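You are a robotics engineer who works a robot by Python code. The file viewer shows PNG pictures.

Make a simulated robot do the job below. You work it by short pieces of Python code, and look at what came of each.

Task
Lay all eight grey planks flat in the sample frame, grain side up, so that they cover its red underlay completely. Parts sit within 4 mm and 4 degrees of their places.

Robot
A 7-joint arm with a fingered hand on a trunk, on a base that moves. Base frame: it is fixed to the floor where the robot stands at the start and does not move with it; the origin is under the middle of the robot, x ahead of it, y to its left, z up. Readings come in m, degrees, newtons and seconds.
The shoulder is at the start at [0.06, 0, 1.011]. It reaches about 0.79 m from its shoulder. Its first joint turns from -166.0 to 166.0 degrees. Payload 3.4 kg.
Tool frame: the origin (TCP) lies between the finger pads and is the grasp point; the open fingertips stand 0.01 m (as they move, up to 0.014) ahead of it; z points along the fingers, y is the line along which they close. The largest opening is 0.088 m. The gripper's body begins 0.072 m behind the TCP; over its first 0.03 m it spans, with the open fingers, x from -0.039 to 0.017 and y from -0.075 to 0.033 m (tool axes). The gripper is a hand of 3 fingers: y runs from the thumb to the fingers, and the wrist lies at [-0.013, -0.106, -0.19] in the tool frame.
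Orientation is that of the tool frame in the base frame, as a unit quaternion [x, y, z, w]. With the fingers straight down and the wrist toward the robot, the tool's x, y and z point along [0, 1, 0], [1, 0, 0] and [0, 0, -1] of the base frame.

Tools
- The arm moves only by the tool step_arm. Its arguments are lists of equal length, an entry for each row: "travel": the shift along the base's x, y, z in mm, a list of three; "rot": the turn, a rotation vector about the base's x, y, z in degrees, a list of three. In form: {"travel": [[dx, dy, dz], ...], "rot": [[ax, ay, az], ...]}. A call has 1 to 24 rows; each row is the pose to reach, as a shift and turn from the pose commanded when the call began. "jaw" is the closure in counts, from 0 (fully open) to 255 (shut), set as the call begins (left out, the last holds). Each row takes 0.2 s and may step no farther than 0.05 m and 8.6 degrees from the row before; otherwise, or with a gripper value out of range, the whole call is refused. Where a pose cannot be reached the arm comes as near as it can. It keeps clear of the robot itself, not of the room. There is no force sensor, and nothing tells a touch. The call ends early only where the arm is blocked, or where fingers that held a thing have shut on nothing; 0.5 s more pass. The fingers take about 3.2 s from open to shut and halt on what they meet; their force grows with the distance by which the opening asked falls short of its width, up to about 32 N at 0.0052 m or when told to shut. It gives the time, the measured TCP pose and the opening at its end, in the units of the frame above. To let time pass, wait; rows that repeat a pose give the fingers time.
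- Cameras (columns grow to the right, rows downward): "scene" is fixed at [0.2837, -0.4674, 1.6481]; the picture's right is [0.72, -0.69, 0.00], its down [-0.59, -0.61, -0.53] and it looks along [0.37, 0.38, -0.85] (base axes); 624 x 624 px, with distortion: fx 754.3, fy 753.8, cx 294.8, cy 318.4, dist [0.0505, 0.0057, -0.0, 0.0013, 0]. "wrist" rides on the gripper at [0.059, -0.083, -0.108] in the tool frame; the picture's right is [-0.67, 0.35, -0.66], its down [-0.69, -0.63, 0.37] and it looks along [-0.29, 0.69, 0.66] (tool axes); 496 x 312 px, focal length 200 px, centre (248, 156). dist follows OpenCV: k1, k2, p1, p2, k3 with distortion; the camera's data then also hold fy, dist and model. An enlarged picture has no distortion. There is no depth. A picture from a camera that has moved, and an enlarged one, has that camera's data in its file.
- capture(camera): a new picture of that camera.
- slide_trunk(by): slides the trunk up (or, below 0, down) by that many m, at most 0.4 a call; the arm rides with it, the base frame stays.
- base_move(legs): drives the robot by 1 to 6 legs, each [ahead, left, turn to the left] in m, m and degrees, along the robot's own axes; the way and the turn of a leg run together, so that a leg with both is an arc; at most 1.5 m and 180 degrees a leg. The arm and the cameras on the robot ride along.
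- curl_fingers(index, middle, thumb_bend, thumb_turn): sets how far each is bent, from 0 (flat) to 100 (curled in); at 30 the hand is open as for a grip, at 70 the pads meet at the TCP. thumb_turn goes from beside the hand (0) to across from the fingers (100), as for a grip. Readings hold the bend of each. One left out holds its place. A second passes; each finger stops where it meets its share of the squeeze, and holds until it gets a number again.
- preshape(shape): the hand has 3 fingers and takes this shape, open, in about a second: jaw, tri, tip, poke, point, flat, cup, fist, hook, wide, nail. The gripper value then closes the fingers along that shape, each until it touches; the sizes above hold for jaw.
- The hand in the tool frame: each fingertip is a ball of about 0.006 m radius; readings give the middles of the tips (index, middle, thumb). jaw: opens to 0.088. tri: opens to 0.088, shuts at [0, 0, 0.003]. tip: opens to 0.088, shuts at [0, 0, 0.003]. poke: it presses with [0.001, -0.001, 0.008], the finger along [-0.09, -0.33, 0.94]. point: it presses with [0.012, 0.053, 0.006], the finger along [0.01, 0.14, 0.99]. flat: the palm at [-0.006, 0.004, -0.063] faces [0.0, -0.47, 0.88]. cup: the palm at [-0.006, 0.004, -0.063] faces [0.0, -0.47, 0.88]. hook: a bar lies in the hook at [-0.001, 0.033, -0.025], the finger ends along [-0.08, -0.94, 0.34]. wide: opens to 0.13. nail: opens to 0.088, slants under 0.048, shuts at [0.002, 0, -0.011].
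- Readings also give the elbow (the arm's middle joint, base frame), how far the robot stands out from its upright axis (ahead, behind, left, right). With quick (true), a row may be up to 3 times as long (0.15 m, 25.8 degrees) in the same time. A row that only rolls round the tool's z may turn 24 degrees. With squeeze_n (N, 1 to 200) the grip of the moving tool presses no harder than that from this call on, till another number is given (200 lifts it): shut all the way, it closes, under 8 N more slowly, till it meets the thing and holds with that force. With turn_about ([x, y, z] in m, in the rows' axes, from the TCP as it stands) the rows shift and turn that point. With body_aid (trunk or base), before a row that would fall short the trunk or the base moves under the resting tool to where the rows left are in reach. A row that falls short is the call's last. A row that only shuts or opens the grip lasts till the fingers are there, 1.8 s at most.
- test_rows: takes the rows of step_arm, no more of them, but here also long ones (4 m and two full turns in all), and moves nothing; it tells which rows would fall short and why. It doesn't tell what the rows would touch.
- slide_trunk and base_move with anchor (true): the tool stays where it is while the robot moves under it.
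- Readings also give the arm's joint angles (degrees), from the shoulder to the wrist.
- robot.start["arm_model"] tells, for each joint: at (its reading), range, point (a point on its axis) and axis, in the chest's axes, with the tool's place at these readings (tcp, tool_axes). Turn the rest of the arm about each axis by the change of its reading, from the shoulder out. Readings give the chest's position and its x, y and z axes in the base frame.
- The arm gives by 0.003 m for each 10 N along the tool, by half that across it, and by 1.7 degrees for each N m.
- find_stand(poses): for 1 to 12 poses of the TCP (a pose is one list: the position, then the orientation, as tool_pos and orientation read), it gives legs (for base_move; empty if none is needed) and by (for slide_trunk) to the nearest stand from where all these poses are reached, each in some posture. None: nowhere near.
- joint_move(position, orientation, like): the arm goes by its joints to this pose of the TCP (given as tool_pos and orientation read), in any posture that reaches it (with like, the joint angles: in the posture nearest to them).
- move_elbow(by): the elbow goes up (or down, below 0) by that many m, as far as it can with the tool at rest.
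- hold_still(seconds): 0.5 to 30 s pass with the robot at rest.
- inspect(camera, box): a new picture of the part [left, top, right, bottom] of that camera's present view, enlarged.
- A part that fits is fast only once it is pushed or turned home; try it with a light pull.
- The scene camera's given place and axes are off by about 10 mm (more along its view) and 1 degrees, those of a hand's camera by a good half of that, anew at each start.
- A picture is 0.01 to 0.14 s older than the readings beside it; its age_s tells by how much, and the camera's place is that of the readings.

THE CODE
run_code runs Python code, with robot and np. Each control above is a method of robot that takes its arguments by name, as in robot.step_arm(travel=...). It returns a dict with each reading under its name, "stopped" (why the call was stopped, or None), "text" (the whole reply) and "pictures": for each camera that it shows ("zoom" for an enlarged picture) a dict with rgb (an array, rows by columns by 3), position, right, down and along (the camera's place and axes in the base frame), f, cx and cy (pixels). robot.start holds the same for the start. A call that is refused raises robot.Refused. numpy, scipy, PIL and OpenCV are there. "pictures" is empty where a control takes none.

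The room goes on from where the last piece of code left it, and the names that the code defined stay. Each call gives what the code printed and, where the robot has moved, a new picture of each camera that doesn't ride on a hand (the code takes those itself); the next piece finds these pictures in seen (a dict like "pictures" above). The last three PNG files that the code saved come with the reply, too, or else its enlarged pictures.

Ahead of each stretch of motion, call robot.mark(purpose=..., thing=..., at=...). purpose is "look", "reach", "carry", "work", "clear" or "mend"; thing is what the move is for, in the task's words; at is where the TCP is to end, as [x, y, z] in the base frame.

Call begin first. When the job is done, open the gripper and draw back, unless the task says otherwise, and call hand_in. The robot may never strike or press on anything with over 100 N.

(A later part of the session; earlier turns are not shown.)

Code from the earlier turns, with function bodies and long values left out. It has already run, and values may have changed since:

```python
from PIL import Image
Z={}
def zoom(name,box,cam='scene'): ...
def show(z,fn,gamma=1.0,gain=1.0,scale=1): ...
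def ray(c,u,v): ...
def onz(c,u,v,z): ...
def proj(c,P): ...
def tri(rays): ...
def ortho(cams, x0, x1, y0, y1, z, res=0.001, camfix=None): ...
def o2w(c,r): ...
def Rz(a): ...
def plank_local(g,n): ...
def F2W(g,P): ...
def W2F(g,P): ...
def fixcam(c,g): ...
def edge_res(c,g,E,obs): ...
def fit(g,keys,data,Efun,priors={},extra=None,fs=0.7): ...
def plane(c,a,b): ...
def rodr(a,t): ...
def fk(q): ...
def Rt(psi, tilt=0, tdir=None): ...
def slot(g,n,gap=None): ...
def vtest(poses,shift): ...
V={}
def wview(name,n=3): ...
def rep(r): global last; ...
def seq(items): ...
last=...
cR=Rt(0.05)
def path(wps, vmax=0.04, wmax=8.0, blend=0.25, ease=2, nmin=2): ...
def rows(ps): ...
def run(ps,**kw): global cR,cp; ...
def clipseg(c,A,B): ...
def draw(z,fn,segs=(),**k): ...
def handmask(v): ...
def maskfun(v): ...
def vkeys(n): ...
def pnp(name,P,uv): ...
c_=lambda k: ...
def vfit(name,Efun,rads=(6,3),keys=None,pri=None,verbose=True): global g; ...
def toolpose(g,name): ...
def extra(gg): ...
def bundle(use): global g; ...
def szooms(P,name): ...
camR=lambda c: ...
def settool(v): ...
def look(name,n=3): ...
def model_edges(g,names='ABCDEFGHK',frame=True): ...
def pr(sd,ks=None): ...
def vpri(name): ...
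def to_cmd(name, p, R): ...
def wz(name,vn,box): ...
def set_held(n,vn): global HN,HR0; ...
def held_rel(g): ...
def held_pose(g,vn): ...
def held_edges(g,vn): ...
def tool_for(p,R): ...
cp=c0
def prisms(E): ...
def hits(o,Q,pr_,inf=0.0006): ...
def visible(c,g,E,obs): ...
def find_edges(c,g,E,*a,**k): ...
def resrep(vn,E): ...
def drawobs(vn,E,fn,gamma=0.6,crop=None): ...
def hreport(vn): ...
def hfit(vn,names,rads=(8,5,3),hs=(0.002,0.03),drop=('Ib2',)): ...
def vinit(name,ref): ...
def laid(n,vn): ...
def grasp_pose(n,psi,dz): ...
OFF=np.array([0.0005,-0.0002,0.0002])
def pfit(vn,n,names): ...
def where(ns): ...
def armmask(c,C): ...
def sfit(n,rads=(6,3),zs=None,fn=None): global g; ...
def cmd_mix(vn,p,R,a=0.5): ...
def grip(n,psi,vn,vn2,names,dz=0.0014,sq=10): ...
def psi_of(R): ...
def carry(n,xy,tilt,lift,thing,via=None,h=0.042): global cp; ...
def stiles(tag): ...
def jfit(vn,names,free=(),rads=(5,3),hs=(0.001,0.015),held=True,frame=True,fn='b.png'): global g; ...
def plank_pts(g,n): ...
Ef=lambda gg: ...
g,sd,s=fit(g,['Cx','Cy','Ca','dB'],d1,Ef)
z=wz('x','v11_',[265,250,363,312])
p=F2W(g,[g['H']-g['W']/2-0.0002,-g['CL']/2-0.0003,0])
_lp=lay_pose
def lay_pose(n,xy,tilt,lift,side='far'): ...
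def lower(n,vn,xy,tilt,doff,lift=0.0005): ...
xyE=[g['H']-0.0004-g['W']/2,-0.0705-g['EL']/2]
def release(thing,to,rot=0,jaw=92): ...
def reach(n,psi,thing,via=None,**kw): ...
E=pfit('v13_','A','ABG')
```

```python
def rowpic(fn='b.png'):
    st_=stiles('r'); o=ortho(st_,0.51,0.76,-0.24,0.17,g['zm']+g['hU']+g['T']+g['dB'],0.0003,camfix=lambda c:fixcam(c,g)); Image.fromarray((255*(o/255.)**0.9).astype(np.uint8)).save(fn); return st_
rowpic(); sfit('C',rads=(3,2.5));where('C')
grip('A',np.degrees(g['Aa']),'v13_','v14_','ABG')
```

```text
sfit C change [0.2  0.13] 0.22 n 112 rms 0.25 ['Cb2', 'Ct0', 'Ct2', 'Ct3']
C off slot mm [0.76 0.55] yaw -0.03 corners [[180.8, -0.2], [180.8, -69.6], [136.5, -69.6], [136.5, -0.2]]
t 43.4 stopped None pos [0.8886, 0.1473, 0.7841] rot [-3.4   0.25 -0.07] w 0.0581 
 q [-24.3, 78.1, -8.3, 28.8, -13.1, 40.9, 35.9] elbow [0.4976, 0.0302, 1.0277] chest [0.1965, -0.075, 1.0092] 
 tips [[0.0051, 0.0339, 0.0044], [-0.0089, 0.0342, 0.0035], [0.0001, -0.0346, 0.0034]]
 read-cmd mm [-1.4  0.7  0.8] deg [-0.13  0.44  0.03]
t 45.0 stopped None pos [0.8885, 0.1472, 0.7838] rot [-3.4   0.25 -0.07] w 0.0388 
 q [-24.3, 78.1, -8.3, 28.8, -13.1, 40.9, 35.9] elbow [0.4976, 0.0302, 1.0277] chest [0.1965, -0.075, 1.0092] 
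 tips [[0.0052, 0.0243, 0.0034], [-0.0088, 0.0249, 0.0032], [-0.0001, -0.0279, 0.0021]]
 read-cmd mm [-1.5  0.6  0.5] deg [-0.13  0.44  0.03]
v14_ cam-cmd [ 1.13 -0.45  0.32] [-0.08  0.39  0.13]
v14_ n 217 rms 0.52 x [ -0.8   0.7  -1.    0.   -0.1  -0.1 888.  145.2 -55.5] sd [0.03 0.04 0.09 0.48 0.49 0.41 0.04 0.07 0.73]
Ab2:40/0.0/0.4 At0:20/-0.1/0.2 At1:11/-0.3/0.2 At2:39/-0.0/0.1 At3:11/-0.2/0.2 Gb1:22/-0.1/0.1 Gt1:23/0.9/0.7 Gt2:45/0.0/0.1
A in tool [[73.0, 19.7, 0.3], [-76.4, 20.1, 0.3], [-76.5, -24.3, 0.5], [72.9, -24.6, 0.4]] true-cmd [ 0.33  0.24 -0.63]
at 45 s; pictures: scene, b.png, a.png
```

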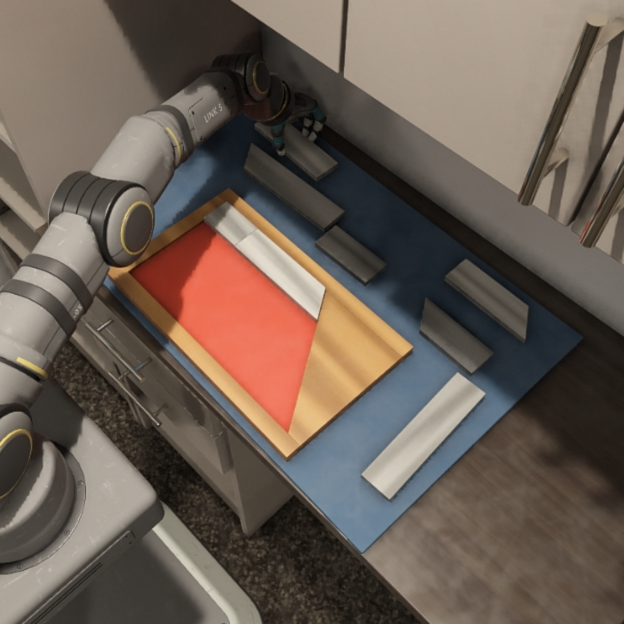

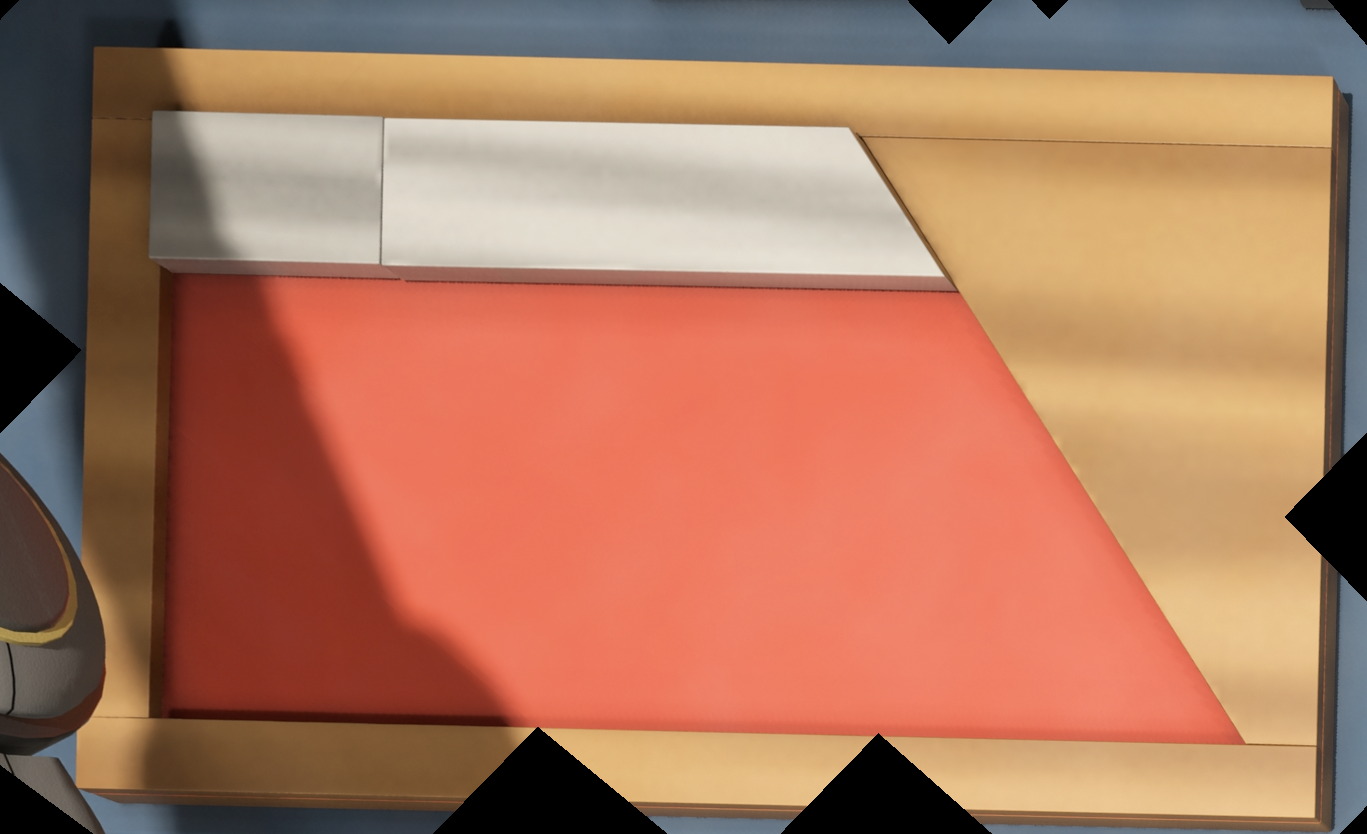

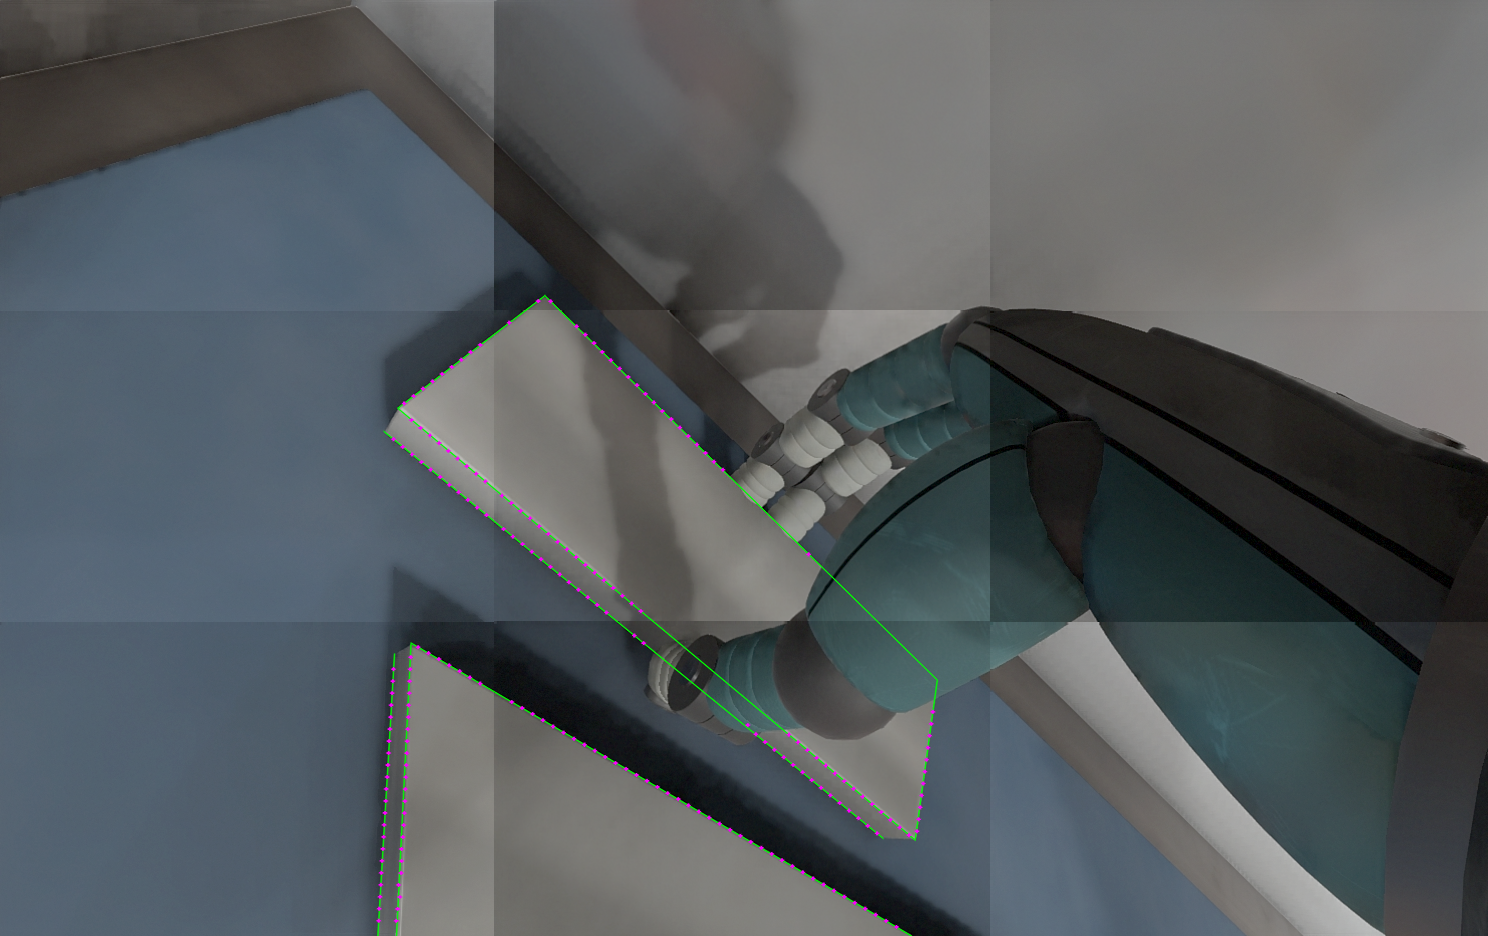

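```python
xyA=np.array([0.1361-0.0005-g['W']/2,-0.0004-g['AL']/2])
carry('A',xyA+[-0.003,-0.002],10.5,0.008,'square grey plank of the second row',h=0.038)
v=look('v15_'); hfit('v15_','CEBG',rads=(12,7,4)); E=jfit('v15_','CE'); drawobs('v15_',E,'a.png')
```

```text
t 48.7 stopped None pos [0.654, 0.052, 0.8076] rot [ -1.35 -10.3   -0.53] w 0.0382 
 q [-82.5, 38.8, -60.1, 135.0, -11.1, -16.5, 54.0] elbow [0.3086, 0.0973, 1.2029] chest [0.1951, -0.0737, 1.0111] 
 tips [[0.0052, 0.0243, 0.0034], [-0.0088, 0.0249, 0.0032], [0.0001, -0.0279, 0.0036]]
 read-cmd mm [-0.3  1.1  1.5] deg [-0.29  0.    0.2 ]
v15_ cam-cmd [-0.18  0.19 -0.61] [-0.28  0.01  0.31]
v15_ n 417 rms 0.54 x [ 0.1 -0.   0.6  0.5 -0.7 -0.2 -1.7 -2.4  0.7  6.3 -7.6  1.1] sd [0.15 0.03 0.07 0.29 0.39 0.33 0.07 0.09 0.13 3.22 2.61 1.53]
Ab2:40/-0.0/0.8 At0:20/0.1/0.3 At1:11/0.0/0.5 At2:40/0.1/0.6 At3:10/0.0/0.1 Ct0:15/-1.8/0.1 Ct3:4/1.9/0.2 Eb2:7/-1.5/0.1 Et0:1/-1.8/0.0 Et1:9/-2.6/1.6 Et2:10/1.3/0.1 Gb0:26/-0.3/0.1 Gb1:5/-0.2/0.1 Gt0:25/-0.5/0.2 Gt1:5/-0.5/0.4 Gt2:32/0.1/0.5 Ib1:9/0.1/0.1 It1:9/0.6/0.0 It3:36/-0.2/0.3 Ot0:37/-0.0/0.4 Ot1:9/-0.1/1.5 Ot3:45/0.0/0.1
held: centre-slot [-5.27 -1.47 12.29] yaw,pitch(y),roll(x) [  0.29 -10.17  -0.68] 
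 bottom corners [[130.9, -2.0, 15.5], [131.4, -151.5, 17.2], [87.8, -151.7, 9.4], [87.3, -2.3, 7.7]]
 tips [[134.4, -69.8, 24.1], [135.0, -83.8, 24.4], [83.1, -75.1, 14.5]] true-cmd [-0.09  0.15  0.02] [-0.25 -0.03  0.3 ]
rms 0.41 frame change [np.float64(-0.13), np.float64(-0.04), np.float64(0.32)]
Ab2:39/0.1/0.3 At0:20/-0.1/0.3 At1:11/0.0/0.5 At2:42/-0.0/0.5 At3:10/0.0/0.1 Ct0:15/-1.0/0.0 Ct3:4/1.9/0.2 Eb2:8/-1.8/0.0 Et0:1/-1.3/0.0 Et1:9/-2.3/1.4 Et2:11/1.0/0.1 Ib1:9/0.2/0.1 It1:9/0.7/0.0 It3:37/-0.2/0.3 Ot0:38/0.4/0.4 Ot1:8/-0.1/0.1 Ot3:47/0.1/0.1
Ab1:27/-0.0/0.3 At0:40/0.4/0.5 At1:28/-0.0/0.2 At2:33/0.4/0.5 Ct0:24/0.3/0.0 Ct3:5/0.1/1.4 Eb2:65/-2.1/1.1 Et0:60/0.1/0.2 Et1:32/0.2/0.2 Et2:63/0.2/0.2 It1:112/-0.0/0.2 It2:107/-0.3/0.4 Ot0:143/0.0/0.1 Ot1:80/-0.0/0.3 Ot2:92/0.2/0.4 Ot3:18/0.1/0.1
held: centre-slot [-5.46 -1.44 12.25] yaw,pitch(y),roll(x) [  0.26 -10.03  -0.7 ] 
 bottom corners [[130.8, -2.0, 15.4], [131.1, -151.5, 17.1], [87.5, -151.7, 9.4], [87.1, -2.2, 7.6]]
 tips [[134.2, -69.8, 24.0], [134.8, -83.8, 24.4], [82.9, -75.1, 14.5]] true-cmd [-0.35  0.17 -0.03] [-0.28  0.    0.32]
at 49 s; pictures: scene, b.png, a.png
```

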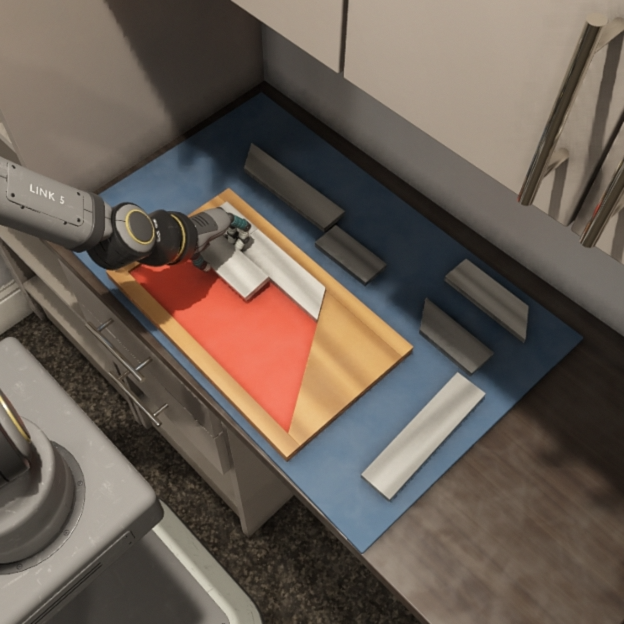

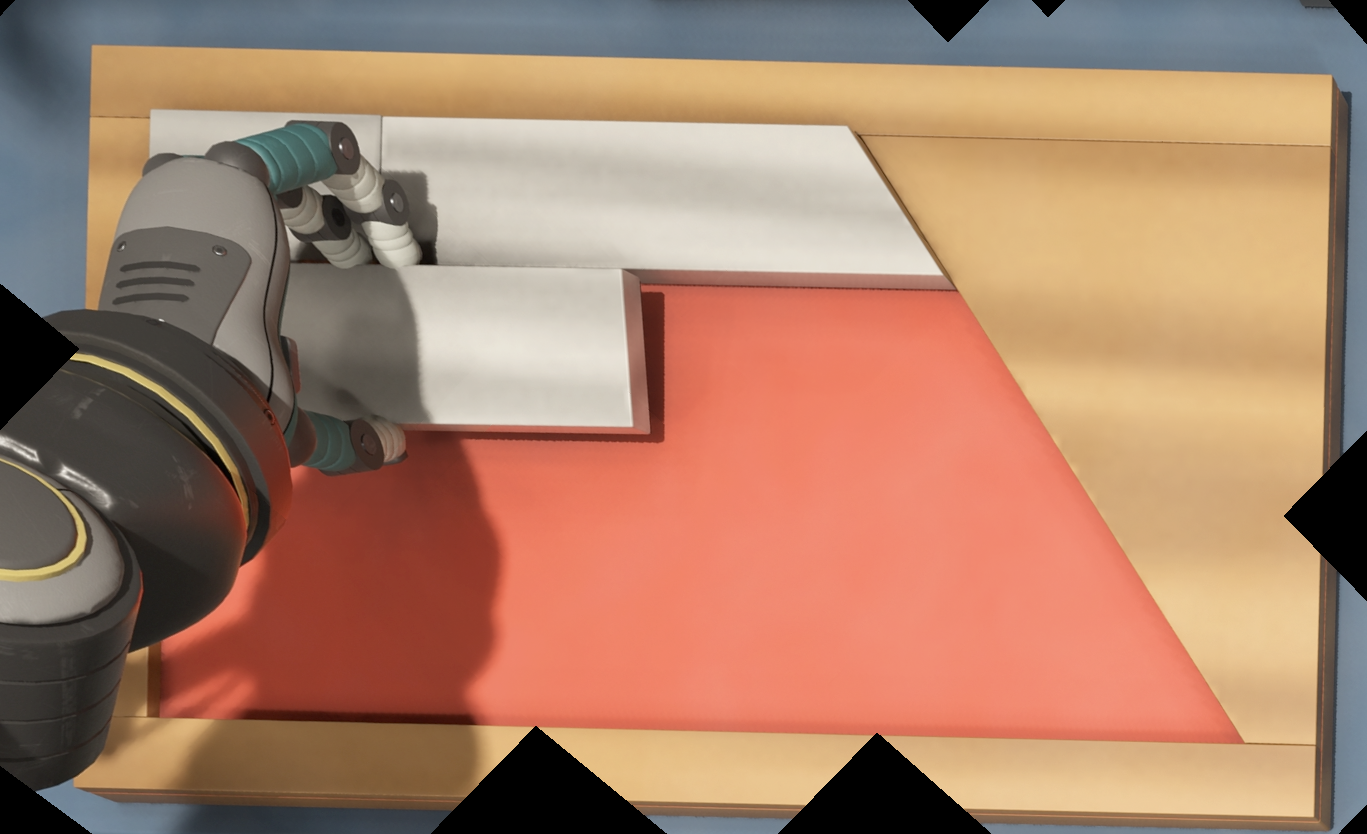

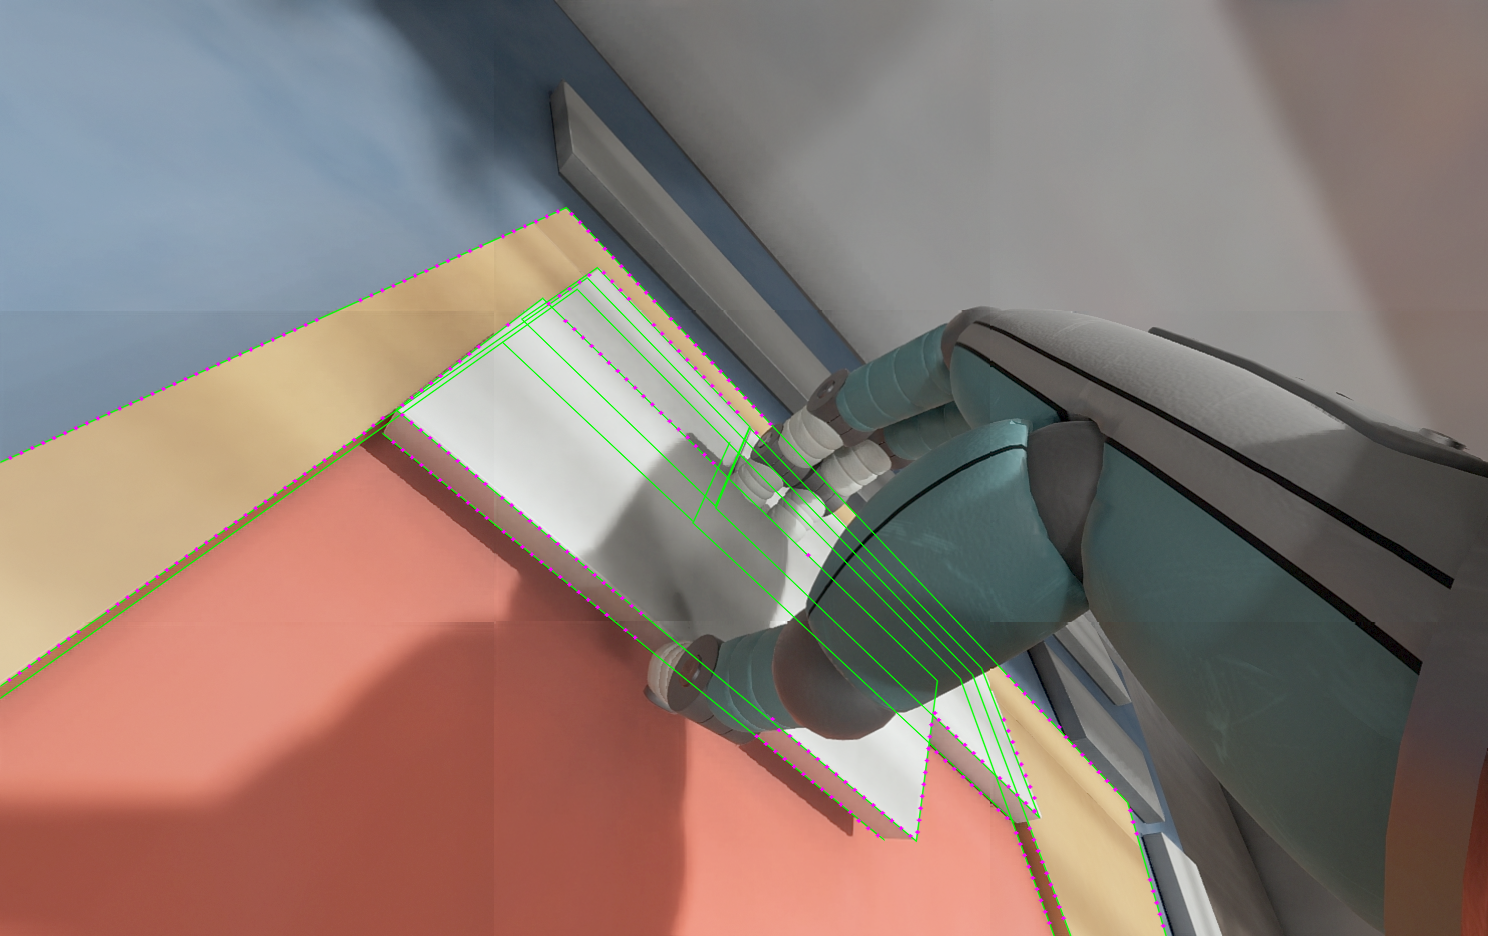

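```python
Ef=lambda gg:{**model_edges(gg,'CE'),**held_edges(gg,'v15_')}
d1=[d for d in [(c,{k:q for k,q in o.items() if k[:2] in('Ct','Et')}) for c,o in V['v15_']['data']+V['v15_']['sdata']] if d[1]]
g,sd,s=fit(g,['Cx','Cy','Ex','Ey','Ea','dB'],d1,Ef);print(g['dB'],np.sqrt(np.mean(s.fun**2)));where('CE')
def lower(n,vn,xy,tilt,doff,lift=0.0003,first=0.010,over=0.0008):
    xy=np.array(xy); doff=np.array(doff)
    wp=[cmd_mix(vn,*tool_for(*lay_pose(n,xy+d,tilt,l)),a=0.8) for d,l in ([(doff,first)] if first else [])+[(doff,lift+0.001),(np.array([over,0]),lift)]]
    run(path(wp,vmax=0.005,blend=0.4))
xyA=np.array([0.1360-0.0004-g['W']/2,-0.0003-g['AL']/2])
lower('A','v15_',xyA,11,[-0.003,-0.0018],first=None)
v=look('v16_'); vinit('v16_','v15_'); hfit('v16_','CEBG',hs=(0.0005,0.01)); E=jfit('v16_','CE')
```

```text
0.0015909454715025684 0.2713961216674516
C off slot mm [ 0.44 -0.04] yaw -0.04 corners [[180.5, -0.8], [180.5, -70.2], [136.2, -70.2], [136.2, -0.8]]
E off slot mm [0.38 0.81] yaw 0.3 corners [[180.0, -69.9], [180.8, -209.4], [136.6, -239.2], [135.7, -70.2]]
t 50.2 stopped None pos [0.6581, 0.054, 0.8007] rot [ -1.52 -11.29   0.26] w 0.038 
 q [-81.0, 40.9, -58.6, 134.2, -9.9, -18.4, 54.8] elbow [0.3137, 0.1038, 1.1968] chest [0.195, -0.0737, 1.0111] 
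 tips [[0.0052, 0.0243, 0.0034], [-0.009, 0.024, 0.0034], [0.0001, -0.0279, 0.0036]]
 read-cmd mm [-0.6  1.4  0.9] deg [-0.05  0.    0.08]
v16_ cam-cmd [ 0.26  0.96 -0.14] [-0.14  0.06  0.13]
v16_ n 431 rms 0.39 x [ 0.  -0.6  0.2  0.1  0.2  0.5 -1.8 -2.4  0.8  7.  -4.3  0.5] sd [0.14 0.03 0.07 0.28 0.37 0.31 0.06 0.06 0.09 2.19 1.68 1.06]
Ab2:38/-0.0/0.1 At0:20/0.1/0.4 At1:11/0.1/0.1 At2:39/-0.0/0.4 At3:10/0.1/0.1 Ct0:16/-0.4/0.0 Ct3:5/-0.0/0.2 Eb2:11/-2.5/0.0 Et1:13/-0.4/0.1 Et2:14/0.0/0.1 Gb0:25/-0.1/0.1 Gb1:5/-0.1/0.2 Gt0:27/-0.6/0.2 Gt1:5/-0.3/0.3 Gt2:32/-0.2/0.0 Ib1:9/0.6/0.1 It1:8/1.1/0.0 It3:37/-0.2/0.2 Ot0:38/-0.1/0.2 Ot1:10/-0.8/0.6 Ot3:46/0.2/0.1
held: centre-slot [-0.4   0.47  5.93] yaw,pitch(y),roll(x) [ -0.03 -11.     0.23] 
 bottom corners [[136.1, -0.1, 10.6], [136.1, -149.5, 10.0], [92.6, -149.5, 1.6], [92.6, -0.0, 2.2]]
 tips [[139.2, -67.9, 18.3], [138.9, -82.1, 18.1], [88.0, -72.9, 7.9]] true-cmd [0.27 0.34 0.1 ] [-0.14  0.08  0.15]
rms 0.37 frame change [np.float64(0.0), np.float64(0.01), np.float64(-0.01)]
Ab2:39/0.1/0.1 At0:20/-0.2/0.4 At1:11/0.1/0.1 At2:39/-0.0/0.4 At3:10/0.2/0.2 Ct0:16/-0.2/0.0 Ct3:5/0.0/0.3 Eb2:6/-0.4/0.0 Et1:13/-0.7/0.1 Et2:14/-0.2/0.1 Ib1:9/0.6/0.0 It1:8/1.1/0.0 It3:36/-0.2/0.2 Ot0:38/0.1/0.2 Ot1:10/-1.1/0.7 Ot3:46/0.1/0.1
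Ab1:29/-0.0/0.2 At0:42/0.6/0.4 At1:29/-0.0/0.2 At2:33/0.7/0.4 Ct0:21/0.1/0.7 Ct3:7/-0.2/0.7 Eb2:63/-2.1/1.2 Et0:60/0.1/0.2 Et1:32/-0.0/0.2 Et2:58/0.2/0.2 It1:111/-0.0/0.2 It2:105/-0.3/0.4 Ot0:143/0.0/0.1 Ot1:80/-0.0/0.3 Ot2:90/0.2/0.4 Ot3:19/0.1/0.1
held: centre-slot [-0.69  0.49  6.  ] yaw,pitch(y),roll(x) [ -0.03 -10.91   0.22] 
 bottom corners [[135.8, -0.1, 10.6], [135.8, -149.5, 10.1], [92.3, -149.5, 1.7], [92.3, -0.0, 2.3]]
 tips [[138.9, -67.9, 18.3], [138.6, -82.1, 18.2], [87.8, -72.9, 8.0]] true-cmd [0.02 0.35 0.15] [-0.15  0.08  0.16]
at 50 s; pictures: scene, b.png
```

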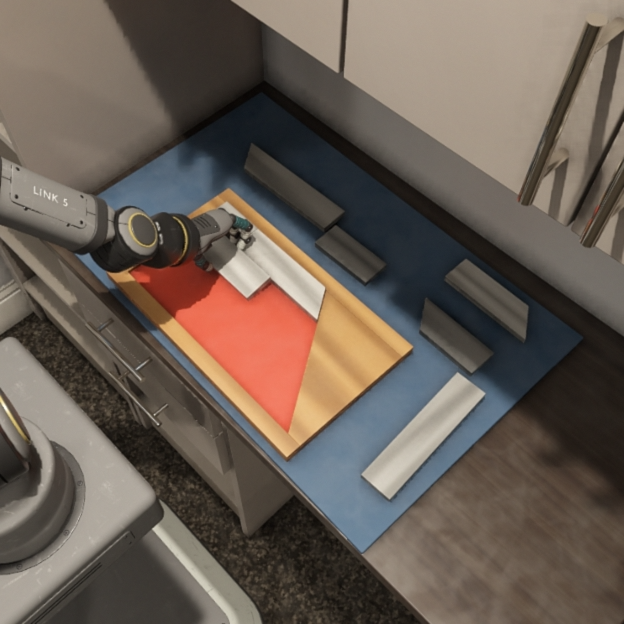

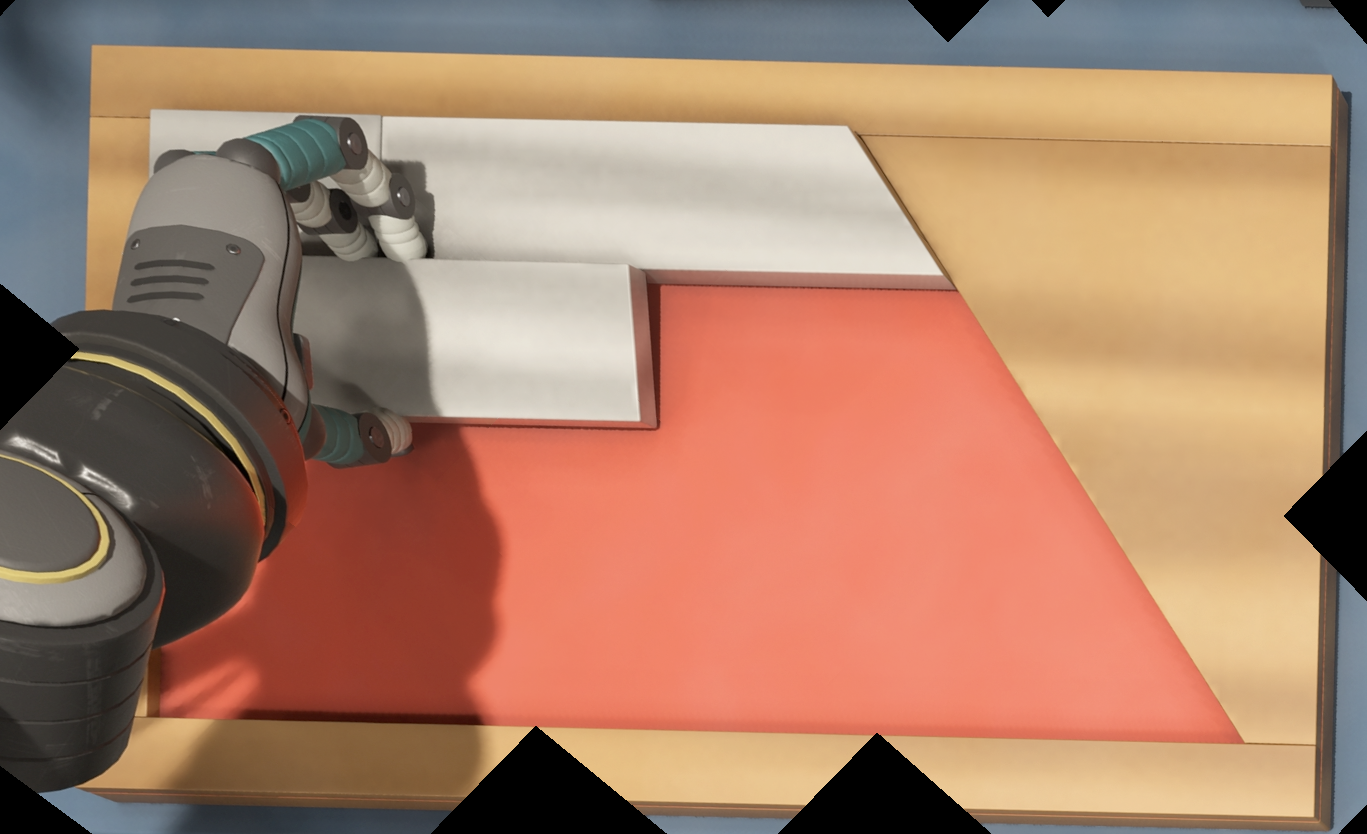

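```python
run([(cp+[-0.0009,0,0],cR)])
robot.mark(purpose='clear',thing='square grey plank of the second row',at=[float(x) for x in cp+[0,0,0.024]])
run([(cp,cR)],jaw=92)
def setlaid(n,xy,a=0):
    p=F2W(g,[xy[0],xy[1],0]); g[n+'x'],g[n+'y']=p[:2]; g[n+'a']=g['fa']+a; g[n+'in']=True
setlaid('A',xyA)
v=look('v17_'); vinit('v17_','v16_'); E=jfit('v17_','CEA',free='A',held=False,rads=(7,4,3)); drawobs('v17_',E,'a.png')
```

```text
t 50.8 stopped None pos [0.6573, 0.0533, 0.8001] rot [ -1.52 -11.29   0.26] w 0.038 
 q [-81.3, 41.0, -58.7, 134.4, -9.6, -18.6, 54.7] elbow [0.3122, 0.1027, 1.1945] chest [0.1951, -0.0738, 1.0111] 
 tips [[0.0052, 0.0243, 0.0034], [-0.0089, 0.0252, 0.0032], [0.0001, -0.0279, 0.0036]]
 read-cmd mm [-0.5  0.7  0.3] deg [-0.05  0.    0.08]
t 52.0 stopped None pos [0.6575, 0.0534, 0.8013] rot [ -1.52 -11.29   0.26] w 0.0553 
 q [-81.3, 40.7, -58.8, 134.5, -9.8, -18.5, 54.6] elbow [0.3136, 0.1034, 1.1951] chest [0.195, -0.0737, 1.0111] 
 tips [[0.0046, 0.0334, 0.0043], [-0.0084, 0.0341, 0.0034], [0.0001, -0.0355, 0.0021]]
 read-cmd mm [-0.3  0.8  1.5] deg [-0.05  0.    0.08]
v17_ cam-cmd [-1.23  0.38  0.41] [-0.06  0.09  0.18]
rms 0.41 frame change [np.float64(-0.01), np.float64(-0.0), np.float64(0.03)]
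Ab2:38/-0.0/0.0 At0:27/-0.4/0.7 At1:9/-0.1/0.1 At2:41/-0.1/0.4 At3:10/1.1/0.1 Ct0:16/-0.1/0.0 Ct2:22/0.2/0.2 Ct3:5/0.1/0.1 Eb2:4/-0.3/0.9 Et1:13/-0.4/0.1 Et2:12/-0.1/0.1 Ib1:9/0.9/0.0 It1:8/1.4/0.0 It3:36/-0.2/0.2 Ot0:37/0.1/0.1 Ot1:10/-0.7/0.8 Ot3:45/-0.2/0.1
Ab1:26/0.2/1.3 Ab2:37/0.2/0.6 At0:46/0.1/0.1 At1:27/0.2/0.2 At2:35/-0.1/0.2 Ct0:20/0.1/0.8 Ct2:3/0.4/0.0 Ct3:7/-0.2/0.6 Eb2:61/-2.1/1.1 Et0:60/0.1/0.2 Et1:32/-0.0/0.2 Et2:102/0.2/0.2 It1:111/-0.0/0.2 It2:105/-0.3/0.4 Ot0:143/0.0/0.1 Ot1:80/-0.0/0.3 Ot2:89/0.2/0.4 Ot3:20/0.1/0.1
A off slot mm [-0.32  0.13] yaw 0.27 corners [[134.4, -0.3], [135.1, -149.8], [90.8, -150.0], [90.1, -0.5]]
at 52 s; pictures: scene, b.png, a.png
```

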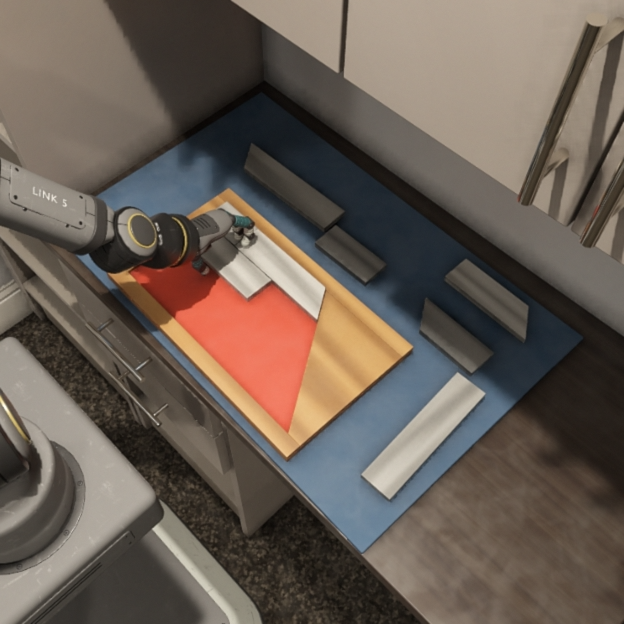

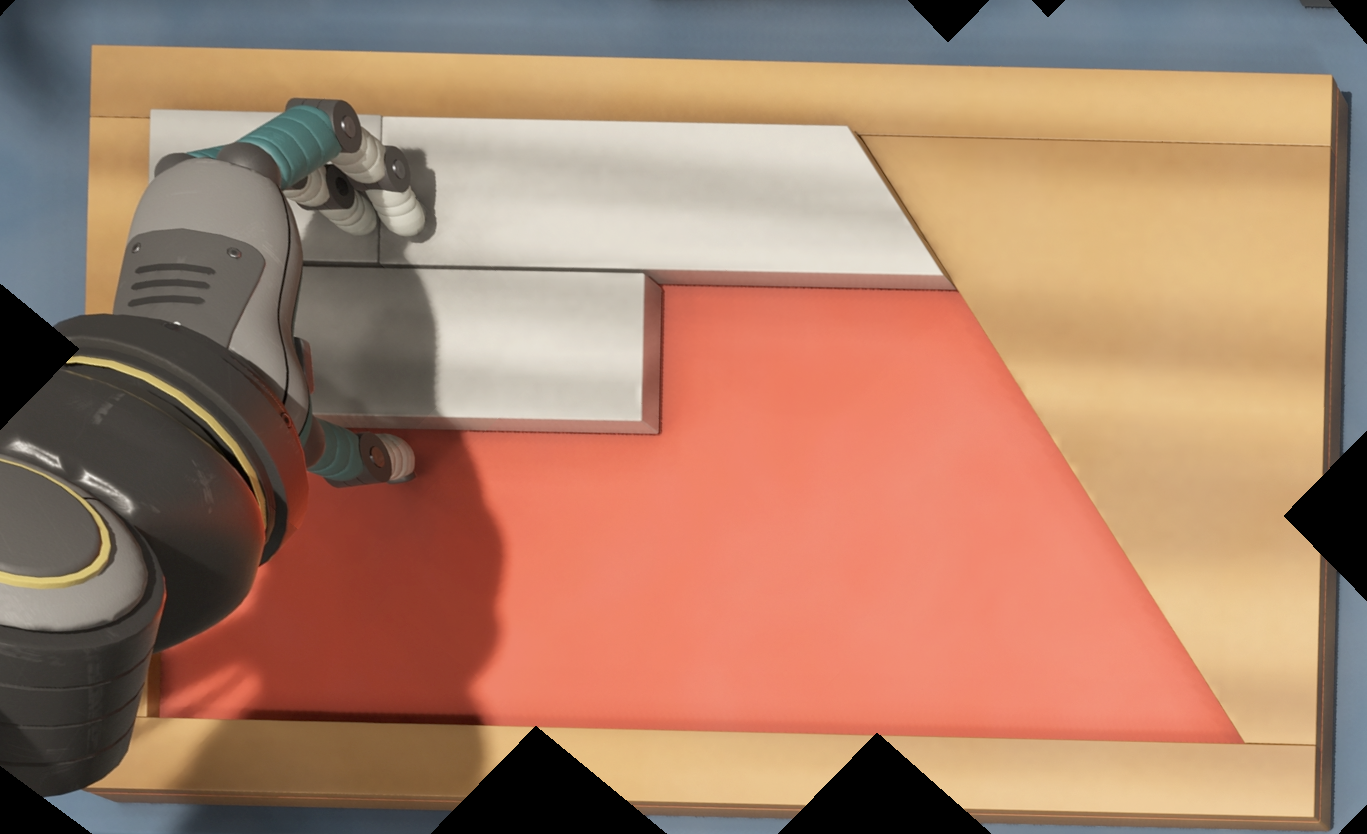

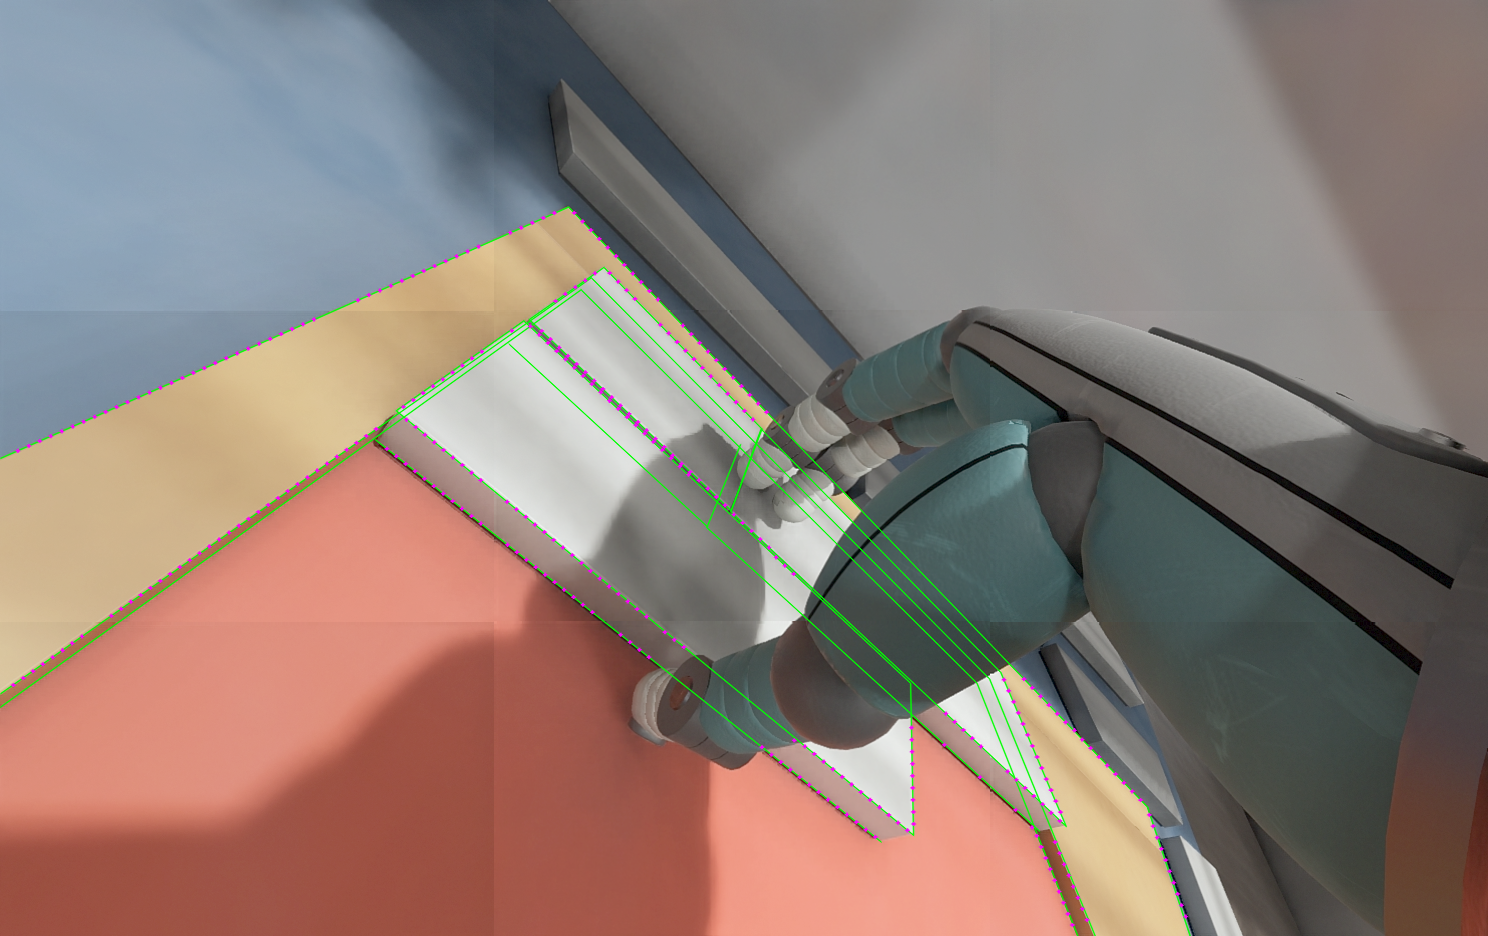

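```python
pt,R_=toolpose(g,'v17_'); tp=W2F(g,pt+np.array(last['fingertips'])@R_.T); print(tp*1000)
dx=0.0920-0.0050-tp[2,0]; print(dx)
robot.mark(purpose='work',thing='square grey plank of the second row',at=[float(x) for x in cp+[dx,0,0.001]])
run([(cp+[dx*0.65,0,0.001],cR),(cp+[dx,0,0.001],cR)])
def leave(n,psi,thing,via=None,back=0.003,**kw):
    global cp
    pg,Rg=grasp_pose(n,psi,0.014)
    robot.mark(purpose='reach',thing=thing,at=[float(x) for x in pg-[0,0,0.012]])
    c0=cp.copy(); ps=[(c0+[-back*0.7,0,0.004],cR),(c0+[-back,0,0.014],cR)]
    d=c0-pg;d[2]=0;d/=np.linalg.norm(d); pa=pg+0.008*d+[0,0,0.026]
    wp=[(c0-0.008*d+[0,0,0.028],cR)]+([((c0+pa)/2+[0,0,0.024],Rt(via))] if via is not None else [])+[(pa,Rg),(pg-OFF,Rg)]
    cp=ps[-1][0]; ps+=path(wp,vmax=0.032,wmax=8.5,blend=0.5,ease=1.6); cp=c0
    if len(ps)>24: run(ps[:len(ps)-24]); ps=ps[-24:]
    run(ps,**kw)
leave('H',np.degrees(g['Ha'])-180,'slanted grey plank of the second row')
v=look('v18_'); sfit('H');sfit('A');where('A'); E=pfit('v18_','H','BHFD'); drawobs('v18_',E,'a.png'); rowpic()
```

```text
[[146.9644 -69.0966  30.2281]
 [147.4783 -82.1049  31.1325]
 [ 78.9446 -73.5067  18.9957]]
0.008055362273412775
t 53.5 stopped None pos [0.6663, 0.0534, 0.8014] rot [ -1.52 -11.13   0.26] w 0.0568 
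 q [-78.9, 40.9, -57.6, 132.6, -10.8, -18.0, 54.7] elbow [0.3195, 0.1, 1.1917] chest [0.1949, -0.0737, 1.0111] 
 tips [[0.0046, 0.0334, 0.0043], [-0.0084, 0.0341, 0.0034], [-0.0003, -0.0364, 0.0018]]
 read-cmd mm [0.5 0.8 0.6] deg [-0.04  0.16  0.08]
t 57.6 stopped None pos [0.7912, -0.2509, 0.798] rot [-1.46 -0.08  0.24] w 0.0559 
 q [-1.7, 52.1, -35.9, 85.8, -97.6, -34.5, 101.3] elbow [0.4792, -0.0908, 1.1451] chest [0.1979, -0.0753, 1.0108] 
 tips [[0.0046, 0.0334, 0.0043], [-0.0084, 0.0341, 0.0034], [-0.0008, -0.0345, 0.0019]]
 read-cmd mm [ 0.7 -0.1  1.9] deg [ 0.24 -0.08 -0.13]
v18_ cam-cmd [-0.4   1.01  0.71] [ 0.2  -0.1   0.01]
sfit H change [0.01 0.06] -0.08 n 110 rms 0.22 ['Hb0', 'Ht0', 'Ht2', 'Ht3']
sfit A change [1.67 0.04] -0.26 n 107 rms 0.19 ['Ab1', 'Ab2', 'At1', 'At2']
A off slot mm [1.34 0.21] yaw 0.01 corners [[136.4, -0.4], [136.4, -149.8], [92.1, -149.8], [92.1, -0.4]]
v18_ n 316 rms 0.66 x [-0.1 -1.5 -0.4 -0.7  0.3  0.7] sd [0.03 0.03 0.04 0.36 0.38 0.3 ]
Bb1:18/0.6/1.1 Bb2:6/-1.7/0.1 Bt0:9/-0.2/0.1 Bt1:19/-0.2/0.6 Bt2:5/0.6/0.1 Db2:10/0.1/0.0 Dt0:4/-0.3/0.0 Dt2:10/-0.4/0.1 Dt3:11/0.3/0.5 Fb2:15/-0.2/0.1 Ft0:17/-0.3/0.1 Ft2:16/-0.4/0.1 Ft3:6/-1.0/0.2 Hb0:17/-0.5/1.2 Hb1:16/1.8/1.5 Ht0:17/1.0/0.6 Ht1:16/1.3/0.4 Ht2:28/-0.0/0.2 Ht3:3/-0.1/0.1 Ot0:48/0.2/0.2 Ot1:19/0.4/0.2
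true-cmd [-0.51 -0.53  0.34] [ 0.17 -0.08  0.05] H in tool [[-53.4, -21.8, 14.0], [36.5, -21.6, 14.2], [66.0, 22.8, 14.4], [-53.5, 22.5, 14.0]]
at 58 s; pictures: scene, a.png, b.png
```

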